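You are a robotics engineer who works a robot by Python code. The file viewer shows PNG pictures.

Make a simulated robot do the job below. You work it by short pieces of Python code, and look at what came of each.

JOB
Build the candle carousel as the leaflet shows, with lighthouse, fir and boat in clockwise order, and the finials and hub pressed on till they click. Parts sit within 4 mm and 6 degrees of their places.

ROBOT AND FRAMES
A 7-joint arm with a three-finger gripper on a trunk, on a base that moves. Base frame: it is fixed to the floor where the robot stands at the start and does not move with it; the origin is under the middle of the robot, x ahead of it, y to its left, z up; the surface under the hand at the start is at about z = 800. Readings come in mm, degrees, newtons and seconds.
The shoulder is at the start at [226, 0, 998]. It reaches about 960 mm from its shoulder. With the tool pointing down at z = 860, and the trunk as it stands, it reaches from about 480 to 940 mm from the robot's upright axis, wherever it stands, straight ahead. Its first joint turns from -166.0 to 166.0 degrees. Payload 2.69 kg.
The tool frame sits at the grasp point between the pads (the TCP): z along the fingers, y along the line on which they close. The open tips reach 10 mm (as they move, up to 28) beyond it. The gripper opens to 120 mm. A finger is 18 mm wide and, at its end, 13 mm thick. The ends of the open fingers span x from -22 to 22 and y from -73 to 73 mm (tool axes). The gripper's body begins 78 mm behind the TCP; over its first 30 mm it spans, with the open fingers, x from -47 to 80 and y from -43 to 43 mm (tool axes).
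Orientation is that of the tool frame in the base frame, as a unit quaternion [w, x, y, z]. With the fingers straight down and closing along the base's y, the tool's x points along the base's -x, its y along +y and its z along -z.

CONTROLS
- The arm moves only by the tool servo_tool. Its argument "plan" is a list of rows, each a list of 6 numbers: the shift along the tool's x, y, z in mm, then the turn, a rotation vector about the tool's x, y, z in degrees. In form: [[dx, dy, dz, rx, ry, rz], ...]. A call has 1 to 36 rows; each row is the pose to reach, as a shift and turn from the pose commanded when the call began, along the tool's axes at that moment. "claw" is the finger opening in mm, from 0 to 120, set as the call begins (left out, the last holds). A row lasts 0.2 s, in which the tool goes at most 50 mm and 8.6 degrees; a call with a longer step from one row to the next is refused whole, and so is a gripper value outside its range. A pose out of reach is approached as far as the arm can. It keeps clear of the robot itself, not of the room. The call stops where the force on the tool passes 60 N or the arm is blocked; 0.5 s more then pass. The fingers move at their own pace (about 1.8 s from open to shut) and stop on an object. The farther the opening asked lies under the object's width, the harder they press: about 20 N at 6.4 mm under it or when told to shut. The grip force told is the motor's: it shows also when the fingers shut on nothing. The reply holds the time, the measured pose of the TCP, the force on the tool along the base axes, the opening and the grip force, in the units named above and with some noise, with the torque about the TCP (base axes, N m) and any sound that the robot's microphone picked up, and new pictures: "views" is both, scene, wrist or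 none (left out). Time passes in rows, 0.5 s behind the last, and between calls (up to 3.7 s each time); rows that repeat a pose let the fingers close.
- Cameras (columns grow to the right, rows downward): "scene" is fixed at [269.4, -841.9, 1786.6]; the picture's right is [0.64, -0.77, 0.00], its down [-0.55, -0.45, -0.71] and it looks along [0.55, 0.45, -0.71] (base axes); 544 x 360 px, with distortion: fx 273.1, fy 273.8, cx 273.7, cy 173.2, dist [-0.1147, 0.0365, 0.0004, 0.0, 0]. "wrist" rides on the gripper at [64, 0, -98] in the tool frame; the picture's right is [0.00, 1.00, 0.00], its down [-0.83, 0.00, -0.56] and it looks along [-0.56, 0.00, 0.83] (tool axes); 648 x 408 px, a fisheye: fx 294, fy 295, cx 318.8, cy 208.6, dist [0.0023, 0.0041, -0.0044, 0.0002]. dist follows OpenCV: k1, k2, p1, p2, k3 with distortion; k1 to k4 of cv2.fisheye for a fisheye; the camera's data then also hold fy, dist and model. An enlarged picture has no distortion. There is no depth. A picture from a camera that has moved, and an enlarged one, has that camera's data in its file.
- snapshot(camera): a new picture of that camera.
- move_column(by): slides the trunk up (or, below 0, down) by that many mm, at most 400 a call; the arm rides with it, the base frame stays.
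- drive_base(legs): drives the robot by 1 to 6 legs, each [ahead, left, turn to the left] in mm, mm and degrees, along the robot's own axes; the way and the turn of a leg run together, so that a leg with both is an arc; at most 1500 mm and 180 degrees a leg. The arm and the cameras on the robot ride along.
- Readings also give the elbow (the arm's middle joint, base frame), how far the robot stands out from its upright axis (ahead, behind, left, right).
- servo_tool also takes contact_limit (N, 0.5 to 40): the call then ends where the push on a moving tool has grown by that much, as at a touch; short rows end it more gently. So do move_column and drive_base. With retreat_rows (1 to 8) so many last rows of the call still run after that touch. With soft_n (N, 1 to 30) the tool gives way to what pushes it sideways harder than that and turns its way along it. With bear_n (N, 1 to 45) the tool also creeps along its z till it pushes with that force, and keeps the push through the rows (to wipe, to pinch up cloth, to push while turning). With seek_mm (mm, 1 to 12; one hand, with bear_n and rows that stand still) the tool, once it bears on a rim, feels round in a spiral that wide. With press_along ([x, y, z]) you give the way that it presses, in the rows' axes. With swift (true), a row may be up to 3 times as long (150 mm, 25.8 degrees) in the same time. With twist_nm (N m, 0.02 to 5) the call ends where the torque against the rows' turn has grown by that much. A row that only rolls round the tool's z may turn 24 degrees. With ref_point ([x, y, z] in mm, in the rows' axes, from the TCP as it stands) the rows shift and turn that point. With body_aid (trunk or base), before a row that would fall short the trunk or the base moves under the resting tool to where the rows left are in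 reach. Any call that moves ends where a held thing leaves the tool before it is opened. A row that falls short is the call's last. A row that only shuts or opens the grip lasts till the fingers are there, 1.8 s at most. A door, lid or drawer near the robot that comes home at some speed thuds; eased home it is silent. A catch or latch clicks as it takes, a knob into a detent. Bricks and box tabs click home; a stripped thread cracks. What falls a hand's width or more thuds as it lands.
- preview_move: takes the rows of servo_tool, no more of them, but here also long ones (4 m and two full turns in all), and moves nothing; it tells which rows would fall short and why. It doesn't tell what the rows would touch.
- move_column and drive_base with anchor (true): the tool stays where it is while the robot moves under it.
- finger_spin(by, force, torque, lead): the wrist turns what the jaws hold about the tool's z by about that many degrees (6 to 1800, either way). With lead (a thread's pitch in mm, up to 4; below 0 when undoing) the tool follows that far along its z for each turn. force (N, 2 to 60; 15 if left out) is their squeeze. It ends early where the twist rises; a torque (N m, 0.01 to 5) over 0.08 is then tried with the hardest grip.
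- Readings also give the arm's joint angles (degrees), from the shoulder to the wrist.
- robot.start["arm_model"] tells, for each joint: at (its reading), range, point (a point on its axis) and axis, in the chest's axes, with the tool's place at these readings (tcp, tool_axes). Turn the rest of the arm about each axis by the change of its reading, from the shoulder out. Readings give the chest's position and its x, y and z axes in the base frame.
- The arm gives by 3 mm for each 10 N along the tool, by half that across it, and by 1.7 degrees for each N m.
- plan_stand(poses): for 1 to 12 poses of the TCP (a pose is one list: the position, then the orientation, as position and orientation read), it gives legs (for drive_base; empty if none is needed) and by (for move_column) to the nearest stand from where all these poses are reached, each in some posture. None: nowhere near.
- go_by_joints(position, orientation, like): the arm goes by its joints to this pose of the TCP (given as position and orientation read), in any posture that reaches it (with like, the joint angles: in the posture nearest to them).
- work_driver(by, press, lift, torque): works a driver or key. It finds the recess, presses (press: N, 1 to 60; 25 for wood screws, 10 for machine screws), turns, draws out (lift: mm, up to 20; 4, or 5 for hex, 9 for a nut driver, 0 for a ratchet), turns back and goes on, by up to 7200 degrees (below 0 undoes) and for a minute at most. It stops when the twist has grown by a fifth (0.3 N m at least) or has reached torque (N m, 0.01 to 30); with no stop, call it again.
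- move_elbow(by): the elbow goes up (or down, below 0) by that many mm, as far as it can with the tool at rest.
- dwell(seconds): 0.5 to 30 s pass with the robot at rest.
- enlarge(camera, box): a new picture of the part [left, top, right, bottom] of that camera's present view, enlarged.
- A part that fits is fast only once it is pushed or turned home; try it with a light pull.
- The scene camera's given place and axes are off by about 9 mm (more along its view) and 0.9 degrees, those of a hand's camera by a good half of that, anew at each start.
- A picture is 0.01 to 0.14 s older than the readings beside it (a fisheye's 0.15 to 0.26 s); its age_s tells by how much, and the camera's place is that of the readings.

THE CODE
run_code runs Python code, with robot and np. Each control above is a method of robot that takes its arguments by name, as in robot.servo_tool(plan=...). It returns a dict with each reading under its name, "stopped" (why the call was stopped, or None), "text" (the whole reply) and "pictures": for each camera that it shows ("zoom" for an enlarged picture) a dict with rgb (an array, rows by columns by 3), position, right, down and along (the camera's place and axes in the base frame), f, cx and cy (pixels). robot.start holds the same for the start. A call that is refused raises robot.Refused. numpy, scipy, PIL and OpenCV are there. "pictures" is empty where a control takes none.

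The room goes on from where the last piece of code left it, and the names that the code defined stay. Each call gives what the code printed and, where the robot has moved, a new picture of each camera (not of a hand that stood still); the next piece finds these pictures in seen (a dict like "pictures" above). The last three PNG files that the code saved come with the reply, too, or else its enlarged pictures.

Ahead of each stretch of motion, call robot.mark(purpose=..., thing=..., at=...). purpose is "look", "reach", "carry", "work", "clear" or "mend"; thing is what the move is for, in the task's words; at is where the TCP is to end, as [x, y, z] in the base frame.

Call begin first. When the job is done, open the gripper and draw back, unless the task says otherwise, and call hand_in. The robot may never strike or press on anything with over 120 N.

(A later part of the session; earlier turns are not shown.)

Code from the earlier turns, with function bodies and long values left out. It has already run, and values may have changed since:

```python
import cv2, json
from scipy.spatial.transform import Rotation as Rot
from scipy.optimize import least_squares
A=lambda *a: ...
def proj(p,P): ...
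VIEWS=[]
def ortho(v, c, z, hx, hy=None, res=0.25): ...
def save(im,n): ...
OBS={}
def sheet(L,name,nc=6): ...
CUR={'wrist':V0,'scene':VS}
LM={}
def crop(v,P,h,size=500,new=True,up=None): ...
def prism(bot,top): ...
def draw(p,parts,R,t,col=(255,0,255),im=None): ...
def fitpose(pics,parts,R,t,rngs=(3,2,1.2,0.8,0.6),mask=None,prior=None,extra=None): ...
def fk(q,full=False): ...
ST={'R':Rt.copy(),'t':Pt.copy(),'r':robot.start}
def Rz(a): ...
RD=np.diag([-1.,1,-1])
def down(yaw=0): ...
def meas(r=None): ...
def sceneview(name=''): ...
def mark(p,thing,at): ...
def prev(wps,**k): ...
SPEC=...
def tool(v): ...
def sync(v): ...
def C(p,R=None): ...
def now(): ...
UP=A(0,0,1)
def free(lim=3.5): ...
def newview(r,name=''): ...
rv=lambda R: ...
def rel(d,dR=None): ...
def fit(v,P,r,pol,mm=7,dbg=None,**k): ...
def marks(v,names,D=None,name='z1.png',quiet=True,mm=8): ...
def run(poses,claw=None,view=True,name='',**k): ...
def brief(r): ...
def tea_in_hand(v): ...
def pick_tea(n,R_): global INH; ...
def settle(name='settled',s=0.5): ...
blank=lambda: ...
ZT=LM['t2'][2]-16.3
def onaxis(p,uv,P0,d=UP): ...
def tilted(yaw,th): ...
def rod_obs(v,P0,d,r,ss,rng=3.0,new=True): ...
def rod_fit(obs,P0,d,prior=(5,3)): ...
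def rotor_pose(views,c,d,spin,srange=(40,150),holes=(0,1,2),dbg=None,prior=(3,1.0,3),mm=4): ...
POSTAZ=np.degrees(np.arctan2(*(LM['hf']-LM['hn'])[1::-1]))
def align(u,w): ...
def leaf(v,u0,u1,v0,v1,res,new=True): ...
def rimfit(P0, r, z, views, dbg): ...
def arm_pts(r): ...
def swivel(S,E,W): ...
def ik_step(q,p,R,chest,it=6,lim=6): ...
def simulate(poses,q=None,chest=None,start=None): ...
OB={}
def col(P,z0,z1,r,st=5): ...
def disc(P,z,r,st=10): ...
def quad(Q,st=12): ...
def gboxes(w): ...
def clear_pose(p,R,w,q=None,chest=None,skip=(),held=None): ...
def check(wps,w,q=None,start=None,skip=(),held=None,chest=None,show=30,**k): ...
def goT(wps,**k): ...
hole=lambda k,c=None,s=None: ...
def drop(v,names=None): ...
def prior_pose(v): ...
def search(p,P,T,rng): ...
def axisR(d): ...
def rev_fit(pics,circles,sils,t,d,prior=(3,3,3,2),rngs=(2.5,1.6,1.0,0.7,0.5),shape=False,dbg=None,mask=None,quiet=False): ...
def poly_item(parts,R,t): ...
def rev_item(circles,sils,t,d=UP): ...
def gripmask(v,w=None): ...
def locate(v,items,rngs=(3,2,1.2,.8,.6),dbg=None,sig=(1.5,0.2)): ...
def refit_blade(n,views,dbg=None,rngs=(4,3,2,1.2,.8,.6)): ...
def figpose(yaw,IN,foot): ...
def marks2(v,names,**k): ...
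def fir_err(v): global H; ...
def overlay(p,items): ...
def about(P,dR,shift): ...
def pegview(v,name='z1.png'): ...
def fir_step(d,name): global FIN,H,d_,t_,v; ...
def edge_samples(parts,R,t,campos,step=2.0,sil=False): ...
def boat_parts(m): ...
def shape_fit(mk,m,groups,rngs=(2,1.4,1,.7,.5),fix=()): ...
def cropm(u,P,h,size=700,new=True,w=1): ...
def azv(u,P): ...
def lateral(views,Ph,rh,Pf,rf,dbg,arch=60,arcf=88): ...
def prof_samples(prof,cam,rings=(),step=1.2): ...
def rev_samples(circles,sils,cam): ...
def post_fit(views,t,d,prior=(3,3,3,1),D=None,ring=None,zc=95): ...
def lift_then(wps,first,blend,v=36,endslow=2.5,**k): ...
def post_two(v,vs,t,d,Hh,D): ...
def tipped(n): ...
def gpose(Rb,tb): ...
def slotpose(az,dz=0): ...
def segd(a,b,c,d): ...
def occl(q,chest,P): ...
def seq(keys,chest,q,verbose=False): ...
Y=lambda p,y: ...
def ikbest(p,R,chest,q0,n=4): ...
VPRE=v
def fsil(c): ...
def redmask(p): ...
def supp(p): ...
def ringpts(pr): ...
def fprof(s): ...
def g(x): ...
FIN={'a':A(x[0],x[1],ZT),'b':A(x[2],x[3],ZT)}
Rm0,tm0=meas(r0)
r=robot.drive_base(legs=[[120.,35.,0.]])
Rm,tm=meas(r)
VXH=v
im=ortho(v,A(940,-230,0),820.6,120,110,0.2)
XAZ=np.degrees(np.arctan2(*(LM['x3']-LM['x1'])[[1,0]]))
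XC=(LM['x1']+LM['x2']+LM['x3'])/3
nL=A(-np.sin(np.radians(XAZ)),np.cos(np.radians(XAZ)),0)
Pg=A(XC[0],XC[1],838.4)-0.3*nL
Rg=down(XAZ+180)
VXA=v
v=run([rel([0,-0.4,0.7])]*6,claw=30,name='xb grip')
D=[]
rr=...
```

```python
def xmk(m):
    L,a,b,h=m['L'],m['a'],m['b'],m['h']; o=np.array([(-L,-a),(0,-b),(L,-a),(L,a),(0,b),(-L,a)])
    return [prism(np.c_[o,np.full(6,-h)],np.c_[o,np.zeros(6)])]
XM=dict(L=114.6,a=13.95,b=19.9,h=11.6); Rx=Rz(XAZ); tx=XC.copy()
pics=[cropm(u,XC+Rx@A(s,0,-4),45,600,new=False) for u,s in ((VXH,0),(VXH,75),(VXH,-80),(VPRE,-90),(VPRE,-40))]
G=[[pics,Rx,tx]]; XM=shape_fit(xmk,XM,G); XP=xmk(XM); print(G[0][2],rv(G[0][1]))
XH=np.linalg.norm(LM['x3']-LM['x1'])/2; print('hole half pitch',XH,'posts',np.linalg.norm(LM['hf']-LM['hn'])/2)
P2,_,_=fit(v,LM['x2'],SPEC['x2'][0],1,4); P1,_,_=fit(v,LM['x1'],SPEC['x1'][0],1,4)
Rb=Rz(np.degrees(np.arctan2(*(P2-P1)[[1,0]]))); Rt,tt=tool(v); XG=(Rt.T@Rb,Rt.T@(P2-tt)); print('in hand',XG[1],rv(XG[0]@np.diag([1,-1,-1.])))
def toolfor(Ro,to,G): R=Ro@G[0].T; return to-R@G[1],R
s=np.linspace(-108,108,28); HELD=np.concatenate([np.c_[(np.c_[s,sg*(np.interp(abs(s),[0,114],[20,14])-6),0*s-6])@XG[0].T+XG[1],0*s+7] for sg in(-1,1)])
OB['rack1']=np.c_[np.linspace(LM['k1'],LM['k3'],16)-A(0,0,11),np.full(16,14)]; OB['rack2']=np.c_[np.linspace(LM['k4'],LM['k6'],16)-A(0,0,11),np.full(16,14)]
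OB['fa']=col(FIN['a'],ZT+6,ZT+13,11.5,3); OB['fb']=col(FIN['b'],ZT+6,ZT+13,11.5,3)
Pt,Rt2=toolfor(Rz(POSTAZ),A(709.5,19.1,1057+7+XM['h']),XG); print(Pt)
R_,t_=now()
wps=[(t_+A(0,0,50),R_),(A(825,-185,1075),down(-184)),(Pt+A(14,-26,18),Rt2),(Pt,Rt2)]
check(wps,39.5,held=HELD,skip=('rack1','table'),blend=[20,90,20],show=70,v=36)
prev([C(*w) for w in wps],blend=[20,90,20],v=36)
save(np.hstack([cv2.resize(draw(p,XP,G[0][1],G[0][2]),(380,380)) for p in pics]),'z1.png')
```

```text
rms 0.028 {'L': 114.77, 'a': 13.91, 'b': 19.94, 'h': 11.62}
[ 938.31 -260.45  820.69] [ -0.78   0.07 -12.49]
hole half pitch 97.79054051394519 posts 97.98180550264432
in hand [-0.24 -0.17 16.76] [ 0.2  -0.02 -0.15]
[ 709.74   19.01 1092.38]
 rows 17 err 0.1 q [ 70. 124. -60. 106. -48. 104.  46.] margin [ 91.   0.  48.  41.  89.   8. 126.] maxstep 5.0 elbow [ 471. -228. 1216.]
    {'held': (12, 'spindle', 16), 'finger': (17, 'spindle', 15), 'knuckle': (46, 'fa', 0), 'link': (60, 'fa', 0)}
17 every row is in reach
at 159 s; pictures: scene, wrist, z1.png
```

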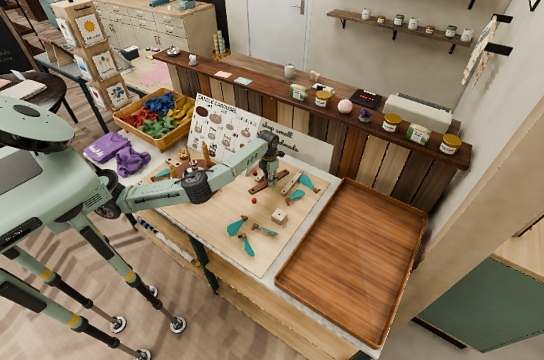

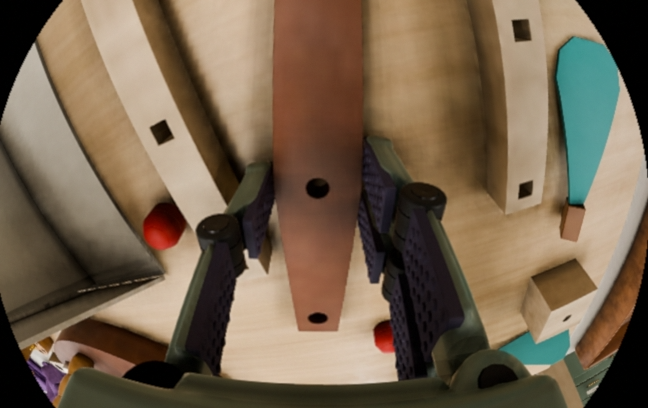

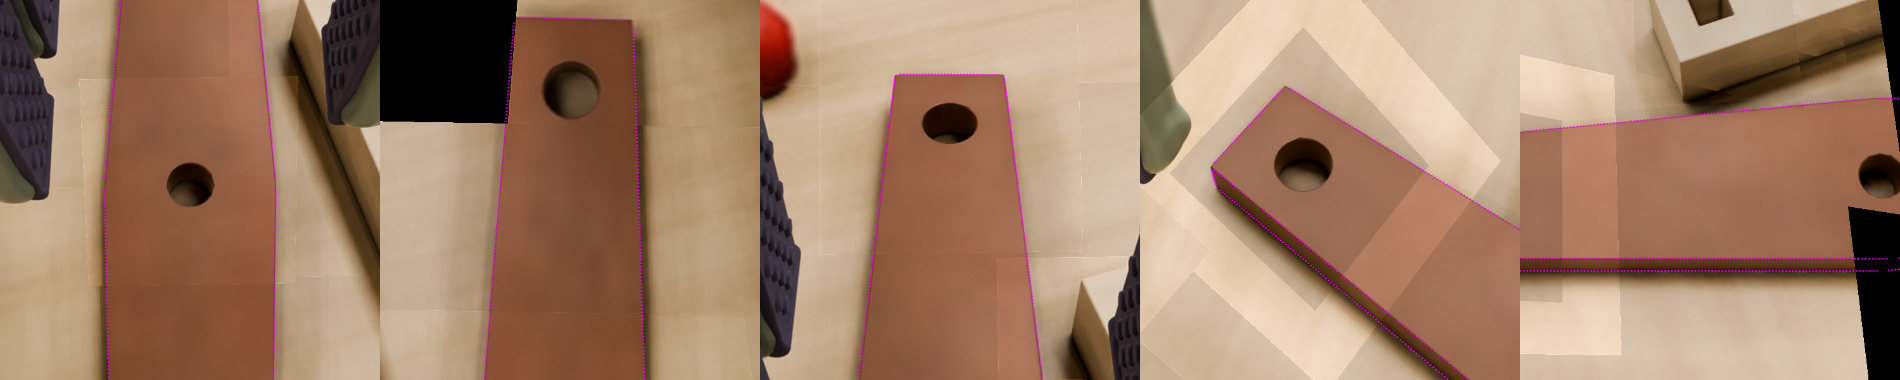

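```python
for n in ('x1','x2','x3'): LM['old'+n]=LM[n].copy()
mark('carry','crossbar',Pt)
v=lift_then(wps,first=[3,12,28],blend=[20,90,20],name='xb over',v=36); free()
v=settle('xb over'); vs=sceneview('xb over')
prior_pose(v); marks2(v,['tnl','tnr','tfl','tfr'],name='z1.png'); sync(v)
D=[crop(vs,A(709.5,19,1040),135,900)['rgb']]; save(D[0],'z2.png')
```

```text
t 163.7 pos [707.4, 16.8, 1095.6] F [-0.2, -0.3, -1.0] T [-0.03, -0.02, -0.03] w 39.5 g 19.0 q [67.4, 118.6, -56.5, 105.7, -51.0, 109.5, 49.5] STOP: None
    rows 20 meas-cmd [ 0.21 -1.26 -1.23] [0.23 0.23 0.25]
t 164.2 pos [707.5, 16.7, 1095.4] F [-0.2, 0.11, -0.61] T [0.0, 0.0, 0.0] w 39.5 g 18.8 q [67.4, 118.6, -56.6, 105.7, -51.0, 109.5, 49.5] STOP: None
  pnp ['tnl', 'tfl', 'tfr'] [] d [ 0.17 -0.22 -0.64  0.03  0.03  0.06] res [0.13 0.2  0.07]
  vis tool [ 709.35   16.38 1094.61] off [ 2.16 -1.68 -2.21] [0.32 0.31 0.52]
at 164 s; pictures: scene, wrist, z1.png, z2.png
```

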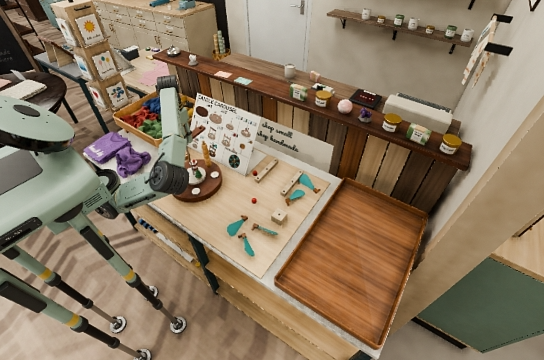

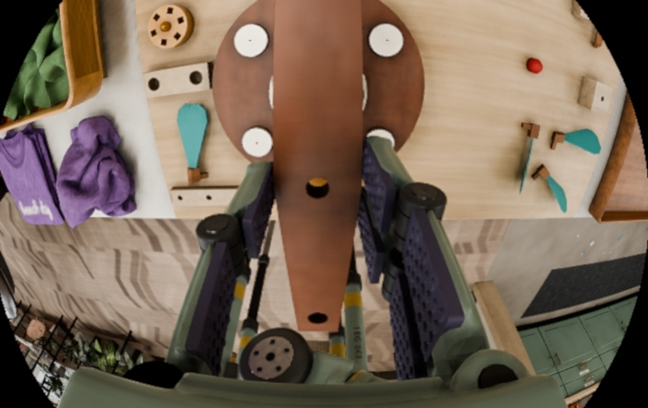

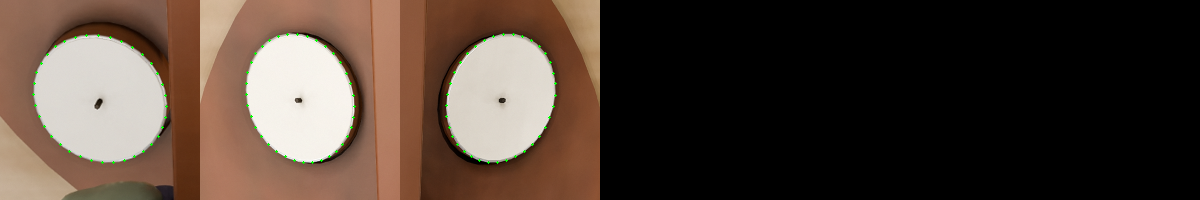

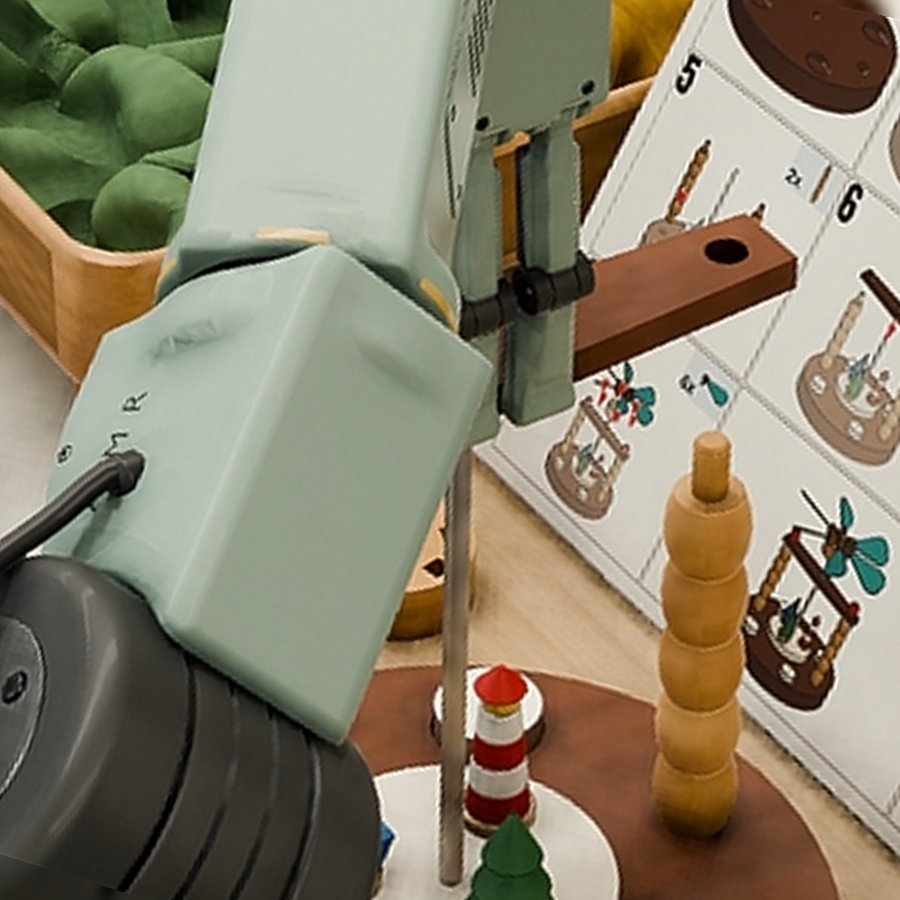

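```python
VXO=v
c0=A(709.5,19.1,862.6); vpo=[u for u in VIEWS if u.name=='posts'][0]
crop(v,A(785,207,825),45,300); crop(v,A(570,186,825),60,300);crop(v,A(640,186,825),60,300)
for nm,u,ss in (('scene',vs,np.arange(15,160,18)),('posts',vpo,np.arange(15,185,18)),('94',VIEWS[94],np.arange(100,185,12)),('96',VIEWS[96],np.arange(100,185,12)),('86',VIEWS[86],np.arange(20,185,18)),('88',VIEWS[88],np.arange(20,185,18)),('pre',VPRE,np.arange(80,185,18))):
    try:
        o=rod_obs(u,c0,UP,3.9,ss,rng=4)
        print(nm,u.t.round(),o[0][3].round(2),[(int(a[0]),round(float((a[1]-c0-UP*a[0])@a[3]),1),round(float(a[2]),1)) for a in o])
    except Exception as e: print(nm,'err',e)
```

```text
scene [ 263. -851. 1796.] [-0.89  0.46  0.  ] [(15, -0.5, 3.8), (33, -1.2, 4.2), (51, -1.6, 4.2), (69, -0.2, 4.2), (87, -1.4, 3.8), (105, -1.6, 4.1), (123, -2.0, 4.0), (141, 5.0, 3.6), (159, -2.3, 4.0)]
posts [ 263. -851. 1796.] [-0.89  0.46  0.  ] [(15, -0.5, 3.6), (33, -1.6, 4.2), (51, -1.1, 3.6), (69, 0.3, 4.2), (87, -0.7, 3.6), (105, -0.4, 4.2), (123, -1.7, 3.6), (141, -1.9, 3.6), (159, -2.1, 3.7), (177, -3.3, 3.6)]
94 [ 567.   57. 1085.] [ 0.26  0.97 -0.  ] [(100, -4.6, 4.2), (112, -4.1, 4.2), (124, -3.6, 4.2), (136, -3.3, 4.2), (148, 4.7, 4.2), (160, 4.8, 4.2), (172, -0.7, 4.2), (184, 1.9, 3.6)]
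96 [ 565.   57. 1061.] [ 0.26  0.97 -0.  ] [(100, -3.7, 4.2), (112, 4.9, 3.9), (124, 5.6, 3.6), (136, 4.8, 4.2), (148, 0.4, 3.6), (160, 1.3, 3.8)]
86 [ 771.   83. 1082.] [ 0.72 -0.69  0.  ] [(20, 0.5, 3.6), (38, 0.7, 3.8), (56, 0.9, 3.8), (74, 1.3, 3.6), (92, 1.7, 4.2), (110, 1.7, 3.9), (128, 2.2, 3.8), (146, 2.6, 3.8), (164, 3.0, 3.8)]
88 [ 770.   83. 1057.] [ 0.73 -0.68  0.  ] [(20, 0.4, 3.7), (38, 0.6, 3.8), (56, 0.9, 3.7), (74, 1.1, 3.6), (92, 1.3, 3.9), (110, 1.8, 3.8), (128, 2.0, 3.9), (146, -3.4, 3.6)]
pre [ 883. -310.  997.] [-0.88 -0.47  0.  ] [(80, -0.9, 4.2), (98, -2.4, 3.6), (116, 4.1, 4.2)]
at 164 s; pictures: 853_zoom.png, 854_zoom.png, 855_zoom.png
```

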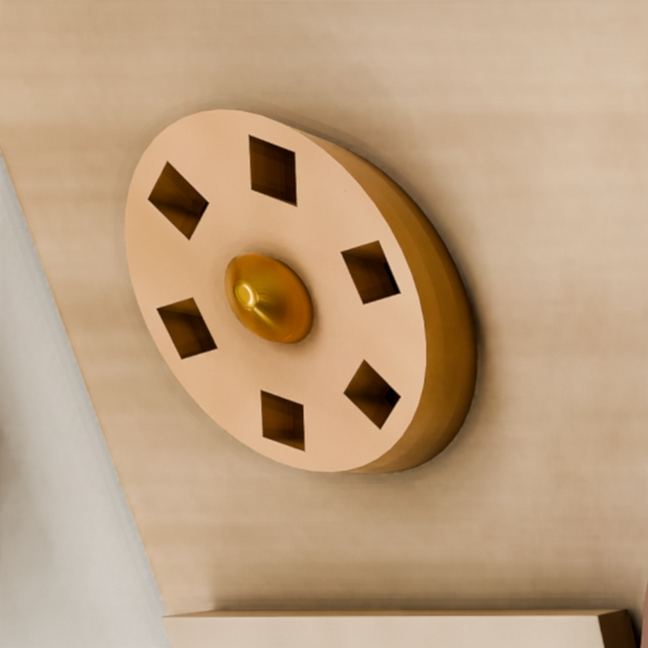

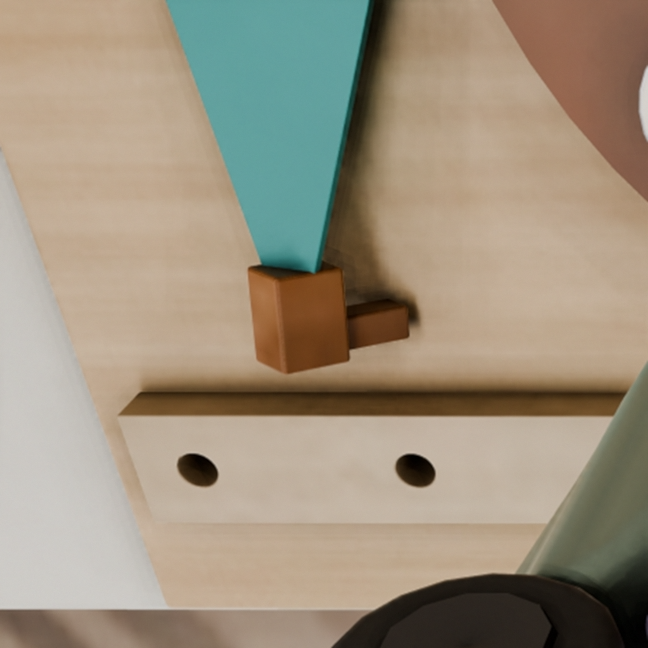

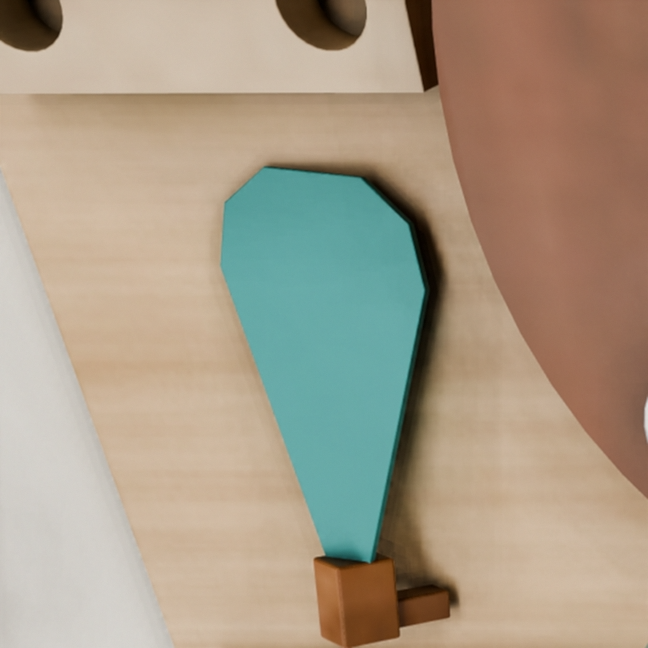

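```python
D=[]
for u in [VIEWS[i] for i in (81,83,84,90,91,92,94,96)]+[VPRE,VXH,VXA]:
    P=A(709.5,19.1,985); uv=proj(u.pic(),P)[0]
    p=crop(u,P,85,400,new=False); im=p['rgb'].copy()
    for s in (0,60,120,194):
        q=proj(p,c0+A(1.3,-3.6,0)*s/190+UP*s)[0]; cv2.circle(im,(int(q[0]),int(q[1])),2,(0,255,0),-1)
    cv2.putText(im,f'{u.id} {u.name}',(5,20),0,0.6,(255,0,255),2); D.append(im); print(u.id,u.name,u.t.round(),uv.round())
D.append(D[0]*0)
save(np.vstack([np.hstack(D[i:i+4]) for i in (0,4,8)]),'z1.png')
```

```text
81 P1 hover [ 680.  230. 1106.] [196. 323.]
83 P1 at [ 683.  231. 1045.] [171. 394.]
84 P1 grip [ 683.  231. 1044.] [170. 396.]
90 P2 hover [ 676.  295. 1103.] [180. 355.]
91 P2 at [ 674.  295. 1048.] [169. 407.]
92 P2 grip [ 674.  296. 1047.] [169. 409.]
94 P2 over [ 567.   57. 1085.] [447. 298.]
96 P2 down [ 565.   57. 1061.] [460. 334.]
99 before drive [ 883. -310.  997.] [ 31. 402.]
101 xb hover [1002. -275.  998.] [123. 452.]
102 xb at [1002. -275.  935.] [116. 497.]
at 164 s; pictures: z1.png
```

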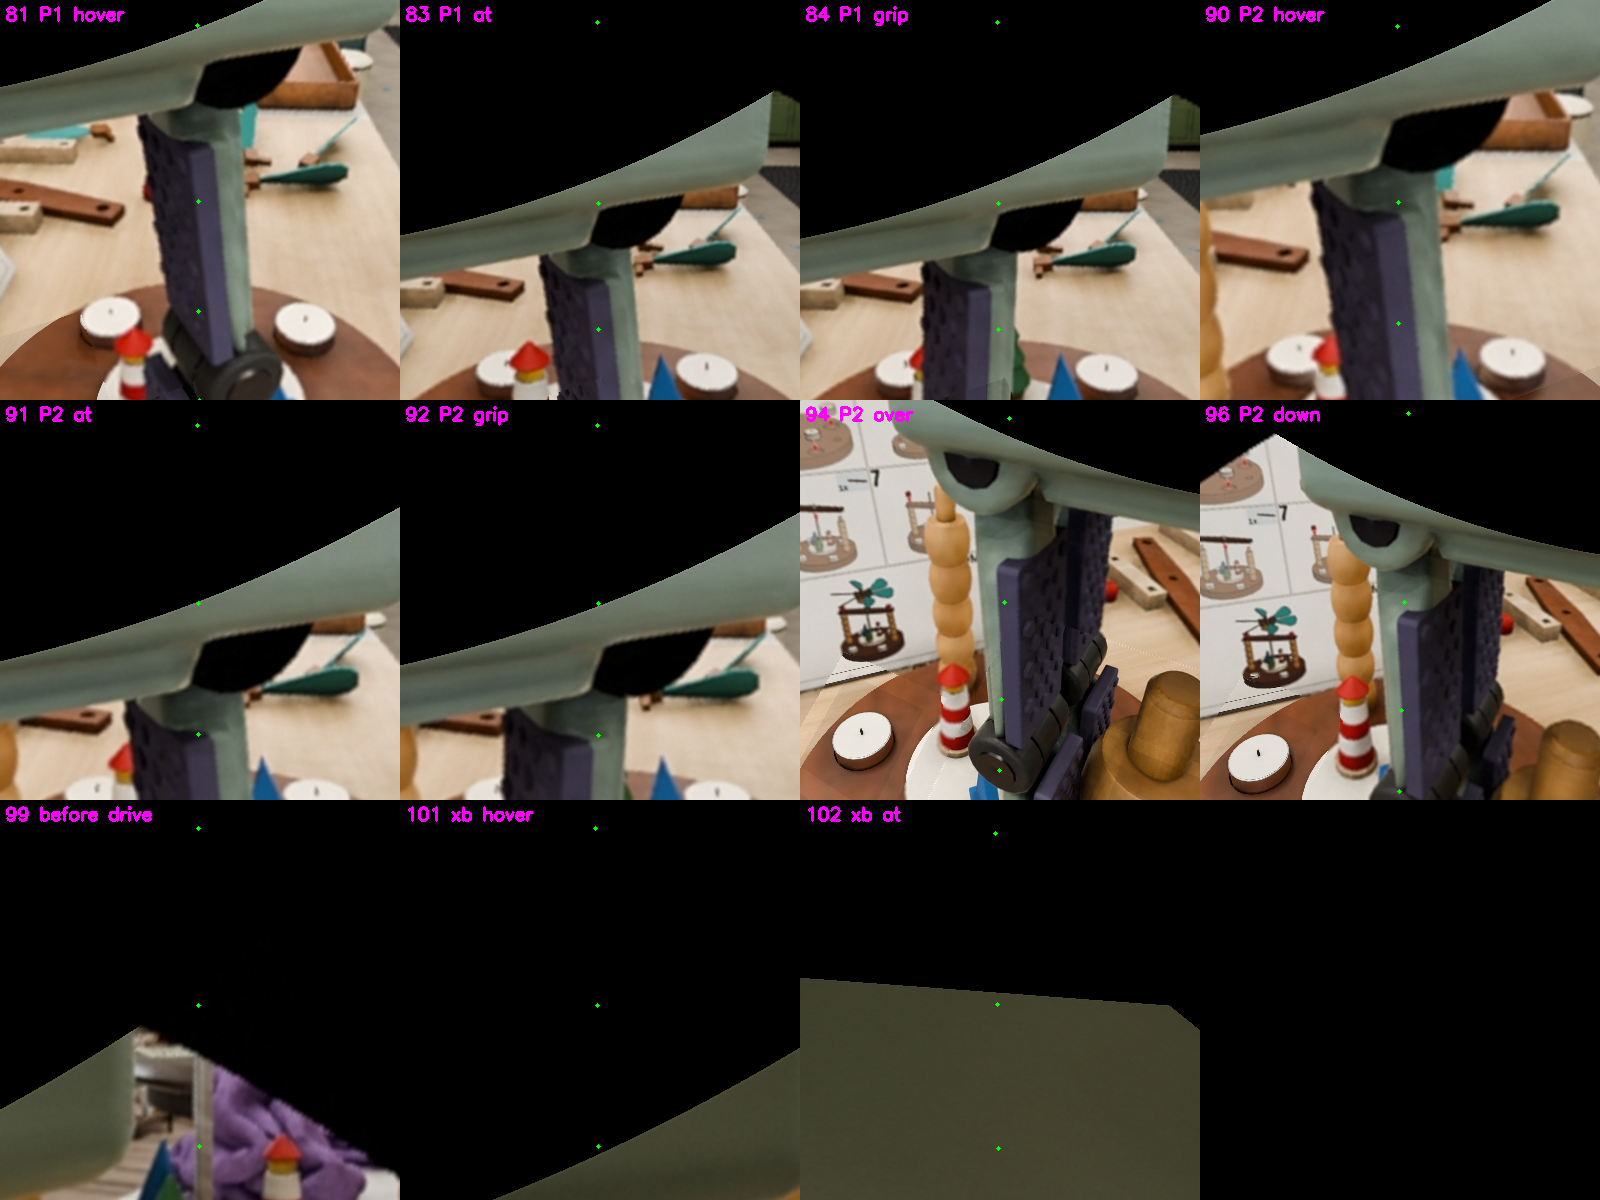

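```python
def xbar_in_hand(v,D=None):
    """refits the held crossbar in the wrist view; returns its pose in the tool frame"""
    Rt,tt=tool(v); Rb,tb=Rt@XG[0],tt+Rt@XG[1]
    pics=[cropm(v,tb+Rb@A(s,0,-4),h,600) for s,h in((0,32),(45,32),(-90,32))]
    R2,t2,e=fitpose(pics,XP,Rb,tb,rngs=(1.2,.8,.6,.5),mask=lambda p,uv,P:p['mask'](p,None,P),prior=(0.5,0.5))
    P2,r2,_=fit(v,tb,SPEC['x2'][0],1,3,dbg=D); P1,r1,_=fit(v,tb+Rb@A(-XH,0,0),SPEC['x1'][0],1,3,dbg=D)
    print('  bar',t2,rv(R2),'rms',round(e,3),'holes',P2,P1,round(r2,2),round(r1,2),'vs stored',Rb.T@(t2-tb),rv(R2@Rb.T))
    return Rt.T@R2,Rt.T@(t2-tt)
G2=xbar_in_hand(v)
def barT(dx,dy,zu): return toolfor(Rz(POSTAZ),A(709.5+dx,19.1+dy,zu+XM['h']),XG)
pts=[(1.6,-2.4,1063.5),(2.3,-2.3,1060.5),(2.3,-2.3,1058),(2.3,-2.3,1055.5),(2.3,-2.3,1053),(2.3,-2.3,1050),(2.1,-2.1,1046.5),(1.7,-1.7,1042),(1.2,-1.2,1037),(.7,-.7,1032),(.3,-.3,1027),(0,0,1022),(0,0,1017),(0,0,1013),(0,0,1010),(0,0,1008.5),(0,0,1008.5)]
mark('carry','crossbar',barT(0,0,982.7)[0])
v=run([C(*barT(*p)) for p in pts],contact_limit=3,name='xb low')
```

```text
bar [ 709.27   16.5  1077.65] [ 0.41 -0.2   5.13] rms 0.031 holes [ 709.34   16.66 1077.86] [ 612.      7.96 1077.82] 5.46 6.66 vs stored [ 0.15 -0.1  -0.2 ] [ 0.02 -0.2   0.  ]
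t 167.8 pos [708.7, 20.4, 1036.9] F [0.2, 0.1, -0.1] T [-0.01, 0.04, 0.0] w 39.5 g 19.2 q [68.5, 114.9, -60.5, 113.8, -54.8, 103.8, 51.7] STOP: None
    rows 17 meas-cmd [ 1.13 -0.29 -2.19] [ 0.3  -0.    0.42]
at 168 s; pictures: scene, wrist, 856_zoom.png, 857_zoom.png, 858_zoom.png
```

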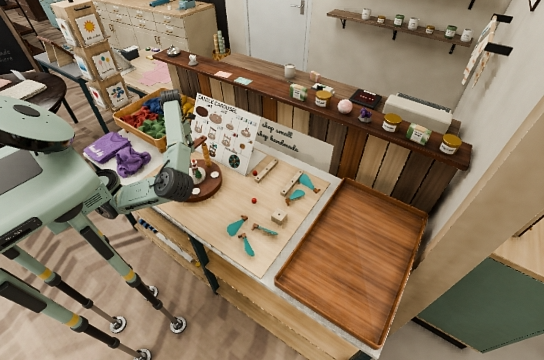

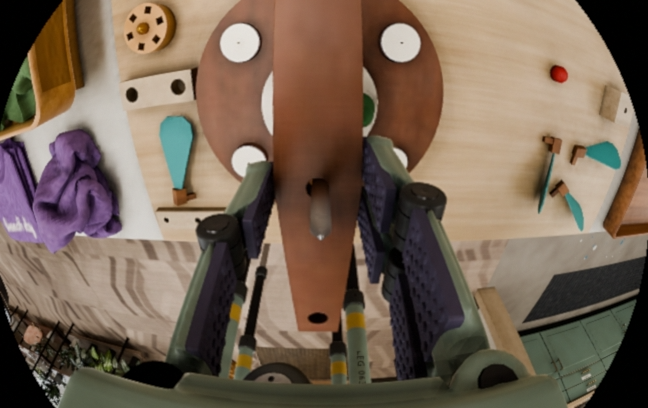

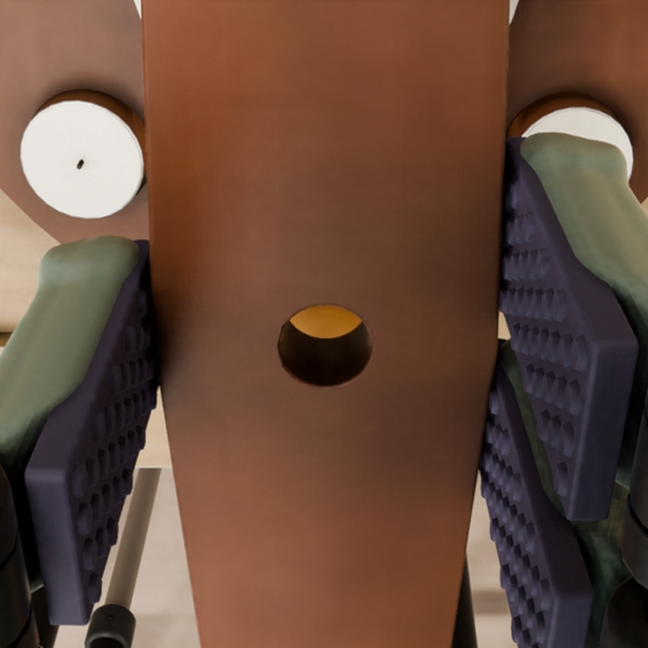

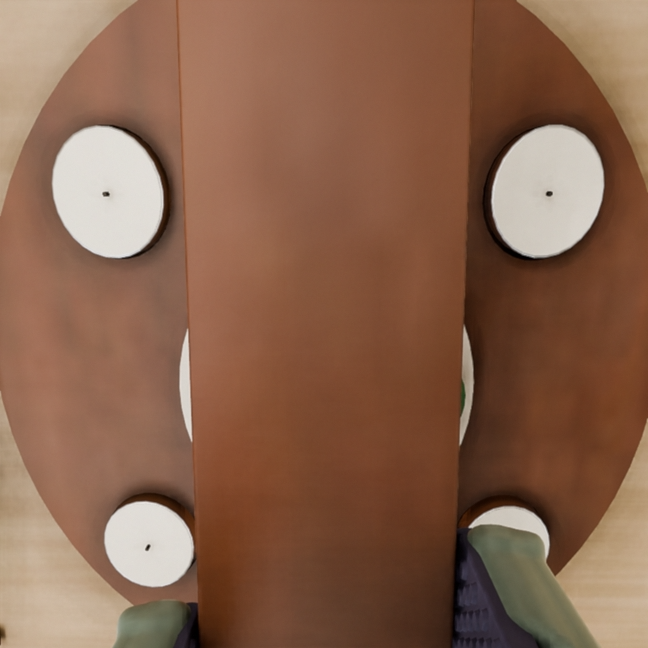

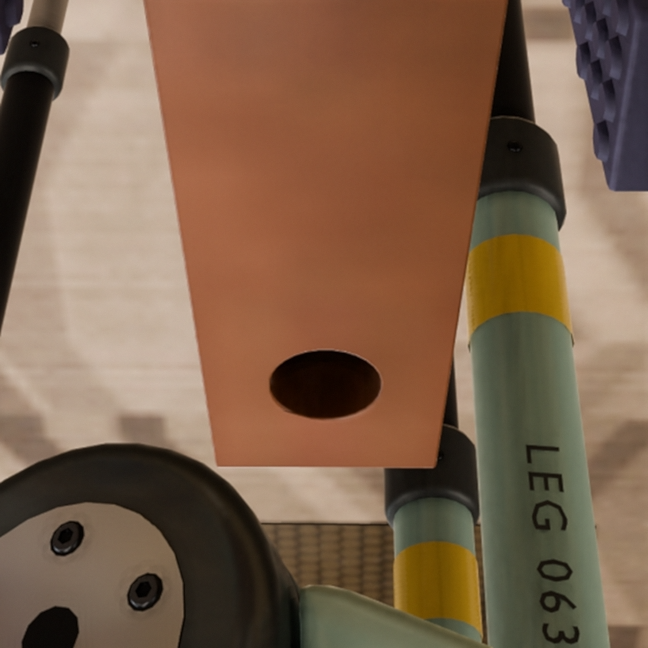

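```python
prior_pose(v); marks2(v,['tfl','tfr','tnl'],name=None); 
def ring_item(c,r,a0=0,a1=360,w=1,mask=None):
    def gen(cam):
        a=np.radians(np.arange(a0,a1,57.3*2/r)); P=np.c_[c[0]+r*np.cos(a),c[1]+r*np.sin(a),c[2]+0*a]; W=np.full(len(a),float(w))
        if mask is not None: W=W*mask(P)
        return P,np.c_[-np.sin(a),np.cos(a),0*a],W
    return gen
Rt,tt=tool(v); print(tt,rv(Rt@RD.T))
Rb,tb=Rt@XG[0],tt+Rt@XG[1]; print('bar',tb,rv(Rb)); print('far hole',tb+Rb@A(XH,0,-11.6),'near',tb+Rb@A(-XH,0,-11.6),LM['hf'],LM['hn'])
vs=sceneview('xb low'); D=[]
Pf=tb+Rb@A(XH,0,0); Q,rr,res=fit(vs,Pf,6.73,1,3,dbg=D); print('scene hole',Q-Pf,rr,res)
tp,dp=post_fit([vs],A(*LM['hf'][:2],842.7),UP,prior=(1,1,0.3,0.2),D=D,zc=75); print('post top',tp+dp*161)
p=crop(vs,Pf-A(0,0,15),45,700); im=draw(p,XP,Rb,tb)
p2=crop(v,A(709.5,19.1,1040),30,700)
save(np.hstack([im,cv2.resize(D[-1],(700,700)),p2['rgb']]),'z1.png')
```

```text
pnp ['tfl', 'tfr'] [] d [ 1.1  -0.52 -0.41  0.14  0.09  0.02] res [0.07 0.06]
[ 708.64   20.   1037.5 ] [   0.7    -0.31 -175.02]
bar [ 708.53   20.1  1020.74] [-0.01 -0.42  5.13]
far hole [ 806.01   28.85 1009.86] near [ 611.21   11.35 1008.42] [807.15  27.54 842.71] [611.92  10.62 842.69]
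scene hole [-0.09 -2.52  0.  ] 6.721082318350269 0.04780196151685341
  rev [807.18  28.23 842.67] tilt [ 0.04 -0.28] rms 0.087
post top [ 807.29   27.45 1003.67]
at 168 s; pictures: none, as the robot has not moved
```

```python
def armmask(u,r=None):
    """1 where the arm doesn't hide the point from the scene camera"""
    r=r or ST['r']; _,_,Pj,Ax=fk(np.array(r['joint angles']),True); Pj=Pj+np.array(r['chest position'])
    caps=[(Pj[3],Pj[5],44),(Pj[3]-Ax[3]*25,Pj[3]+Ax[3]*25,62),(Pj[1],Pj[3],55)]
    def m(P):
        d=u.t-P; d=d/np.linalg.norm(d,axis=1)[:,None]; ok=np.ones(len(P),bool)
        for a,b,rr in caps:
            for s in np.linspace(0,1,14):
                q=a+s*(b-a)-P; ok&=np.linalg.norm(q-(q*d).sum(1)[:,None]*d,axis=1)>rr
        return ok
    return m
def boxmask(R,t,w,camp):
    cam=(camp-t)@R; B=gboxes(w)
    def m(P,grow=0.5):
        Q=(P-t)@R; d=cam-Q; ok=np.ones(len(P),bool)
        for nm,bx,by,bz in B:
            lo=A(bx[0],by[0],bz[0])-grow; hi=A(bx[1],by[1],bz[1])+grow
            with np.errstate(divide='ignore',invalid='ignore'): a=(lo-Q)/d; b=(hi-Q)/d
            ok&=~(np.maximum(np.minimum(a,b).max(1),0.003)<np.minimum(np.maximum(a,b).min(1),1))
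        return ok
    return m
def polymask(parts,R,t,camp,shrink=0.3):
    cam=(camp-t)@R
    def m(P):
        Q=(P-t)@R; d=cam-Q; L=np.linalg.norm(d,axis=1); ok=np.ones(len(P),bool)
        for V,N,E in parts:
            num=(N[:,3]-shrink)[None]-Q@N[:,:3].T; den=d@N[:,:3].T
            with np.errstate(divide='ignore',invalid='ignore'): s=num/den
            lo=np.where(den<0,s,-np.inf).max(1); hi=np.where(den>0,s,np.inf).min(1); ok&=~(np.maximum(lo,0.5/L)<np.minimum(hi,1))
        return ok
    return m
def joint(v,vs,fixed,held,rngs=(2.5,1.6,1.1,.8,.6),dbg=None,sig=(1.2,0.15),wmask=None):
    """fixed: (gen,centre,half) seen by the wrist camera; held: the same, riding with the tool, seen by the scene camera"""
    Rt,tt=tool(v); gm=gripmask(v); R0,t0=v.R.copy(),v.t.copy(); names=[n for i,n in OBS if i==v.id]; x=np.zeros(6)
    pf=[crop(v,c,h,700) for g,c,h in fixed]; ph=[crop(vs,c,h,600) for g,c,h in held]
    if held: am=armmask(vs,v.read); bm=boxmask(Rt,tt,v.read['gripper_width'],vs.t)
    dR=lambda x:Rot.from_rotvec(np.radians(x[3:])).as_matrix()
    Fw=lambda P,x:(P-tt)@dR(x).T+tt+x[:3]; Bw=lambda P,x:(P-tt-x[:3])@dR(x)+tt
    for rng in rngs:
        Ms=[]
        for p,(gen,c,h) in zip(pf,fixed):
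            P,T,W=gen(t0); Q=Bw(P,x); tgt,nn,w,px=search(p,Q,T,rng); Ms.append((p,P,tgt,nn,w*W*px*gm(Q,1.5)*(wmask(Q) if wmask else 1),Bw))
        for p,(gen,c,h) in zip(ph,held):
            P,T,W=gen(vs.t); tgt,nn,w,px=search(p,Fw(P,x),T,rng*1.4); Ms.append((p,P,tgt,nn,0.6*w*W*px*am(P)*bm(P,1.5),Fw))
        def g(x):
            e=np.concatenate([((proj(p,X(P,x))-tgt)*nn).sum(1)*w for p,P,tgt,nn,w,X in Ms]); s=0.12*max(1,rng/0.7); e=np.sign(e)*s*np.sqrt(np.log1p((e/s)**2))
            for n in names: q=(Bw(LM[n],x)-t0)@R0; e=np.r_[e,(q-OBS[v.id,n]*np.linalg.norm(q))*(2 if n[0]=='t' else 4)]
            return np.r_[e,0.4*x[:3]/sig[0],0.4*x[3:]/sig[1]]
        so=least_squares(g,x); x=so.x
    if dbg is not None:
        for p,P,tgt,nn,w,X in Ms:
            im=p['rgb'].copy()
            for q in proj(p,X(P,x))[w>0]: cv2.circle(im,(int(round(q[0]*16)),int(round(q[1]*16))),20,(255,0,255),-1,cv2.LINE_AA,4)
            dbg.append(cv2.resize(im,(480,480),interpolation=cv2.INTER_AREA))
    v.R=dR(x)@R0; v.t=Fw(t0,x); print('  joint: shift',x[:3],x[3:],'rms',np.sqrt((so.fun**2).mean()).round(3))
def both(*gens):
    def gen(cam): L=[g(cam) for g in gens]; return tuple(np.concatenate([l[k] for l in L]) for k in range(3))
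    return gen
def grid(D,name,nc=4):
    D=[cv2.resize(d,(480,480),interpolation=cv2.INTER_AREA) for d in D]; nc=min(nc,len(D)); D+=[D[0]*0]*(-len(D)%nc); save(np.vstack([np.hstack(D[i:i+nc]) for i in range(0,len(D),nc)]),name)
BC=A(709.5,19.1,842.7)
def base_items(az=(60,110,250,300)): return [(ring_item(BC,129.6,a-22,a+22,.7),BC+Rz(a)@A(125,0,0),55) for a in az]
D=[]; Rt,tt=tool(v); Rb,tb=Rt@XG[0],tt+Rt@XG[1]; Pf=tb+Rb@A(XH,0,0)
joint(v,vs,base_items()+[(ring_item(LM['tnl'],18.85),LM['tnl'],26)],[(both(poly_item(XP,Rb,tb),ring_item(Pf,6.73,w=2)),Pf-Rb@A(20,0,0),50)],dbg=D,wmask=polymask(XP,Rb,tb,v.t,-1))
Rt,tt=tool(v); Rb,tb=Rt@XG[0],tt+Rt@XG[1]; print('bar',tb,rv(Rb)); print('far hole',tb+Rb@A(XH,0,-11.6),'near',tb+Rb@A(-XH,0,-11.6),LM['hf'],LM['hn']); grid(D,'z1.png',3)
```

```text
joint: shift [ 0.56 -1.34 -0.69] [0.27 0.18 0.03] rms 0.088
bar [ 709.04   18.83 1020.05] [ 0.27 -0.26  5.16]
far hole [ 806.48   27.69 1008.91] near [ 611.69   10.1  1007.98] [807.15  27.54 842.71] [611.92  10.62 842.69]
at 168 s; pictures: z1.png
```

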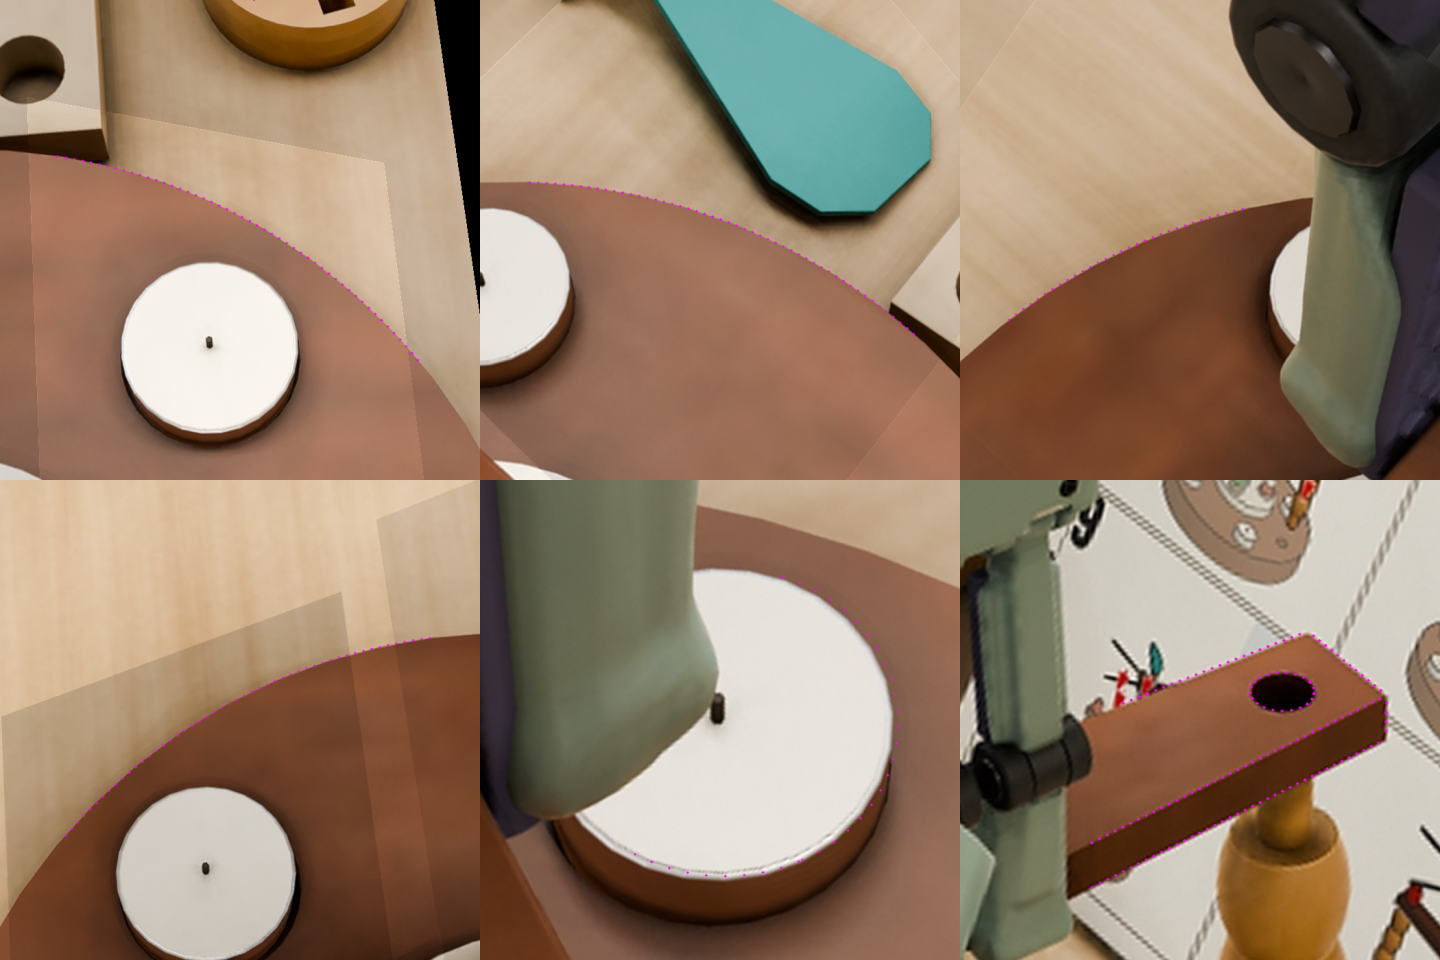

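```python
sync(v)
zs=[1006.5,1004.5,1002.5,1000.5,998,995,991.5,988,985.5,984,982.8,981.8,981,981]
mark('carry','crossbar',barT(0,0,982.7)[0])
v=run([C(*barT(0,0,z)) for z in zs],contact_limit=4,name='xb down')
vs=sceneview('xb down')
save(np.hstack([crop(vs,A(800,27,990),45,700)['rgb'],crop(v,A(612,10.6,995),25,700)['rgb']]),'z1.png')
```

```text
vis tool [ 709.2    18.66 1036.81] off [ 1.63 -2.03 -2.29] [0.6  0.06 0.73]
t 171.1 pos [709.6, 21.8, 1012.4] F [-0.1, -0.2, 0.5] T [0.0, 0.03, -0.01] w 39.5 g 19.2 q [68.4, 113.6, -63.1, 116.2, -56.6, 101.7, 52.8] STOP: stopped in row 14: the force on the tool changed by as much as was asked; the commanded pose now lies on the row's line, as far along as the tool got
    rows 14 meas-cmd [1.49 0.76 0.73] [0.22 0.19 0.16]
at 171 s; pictures: scene, wrist, z1.png
```

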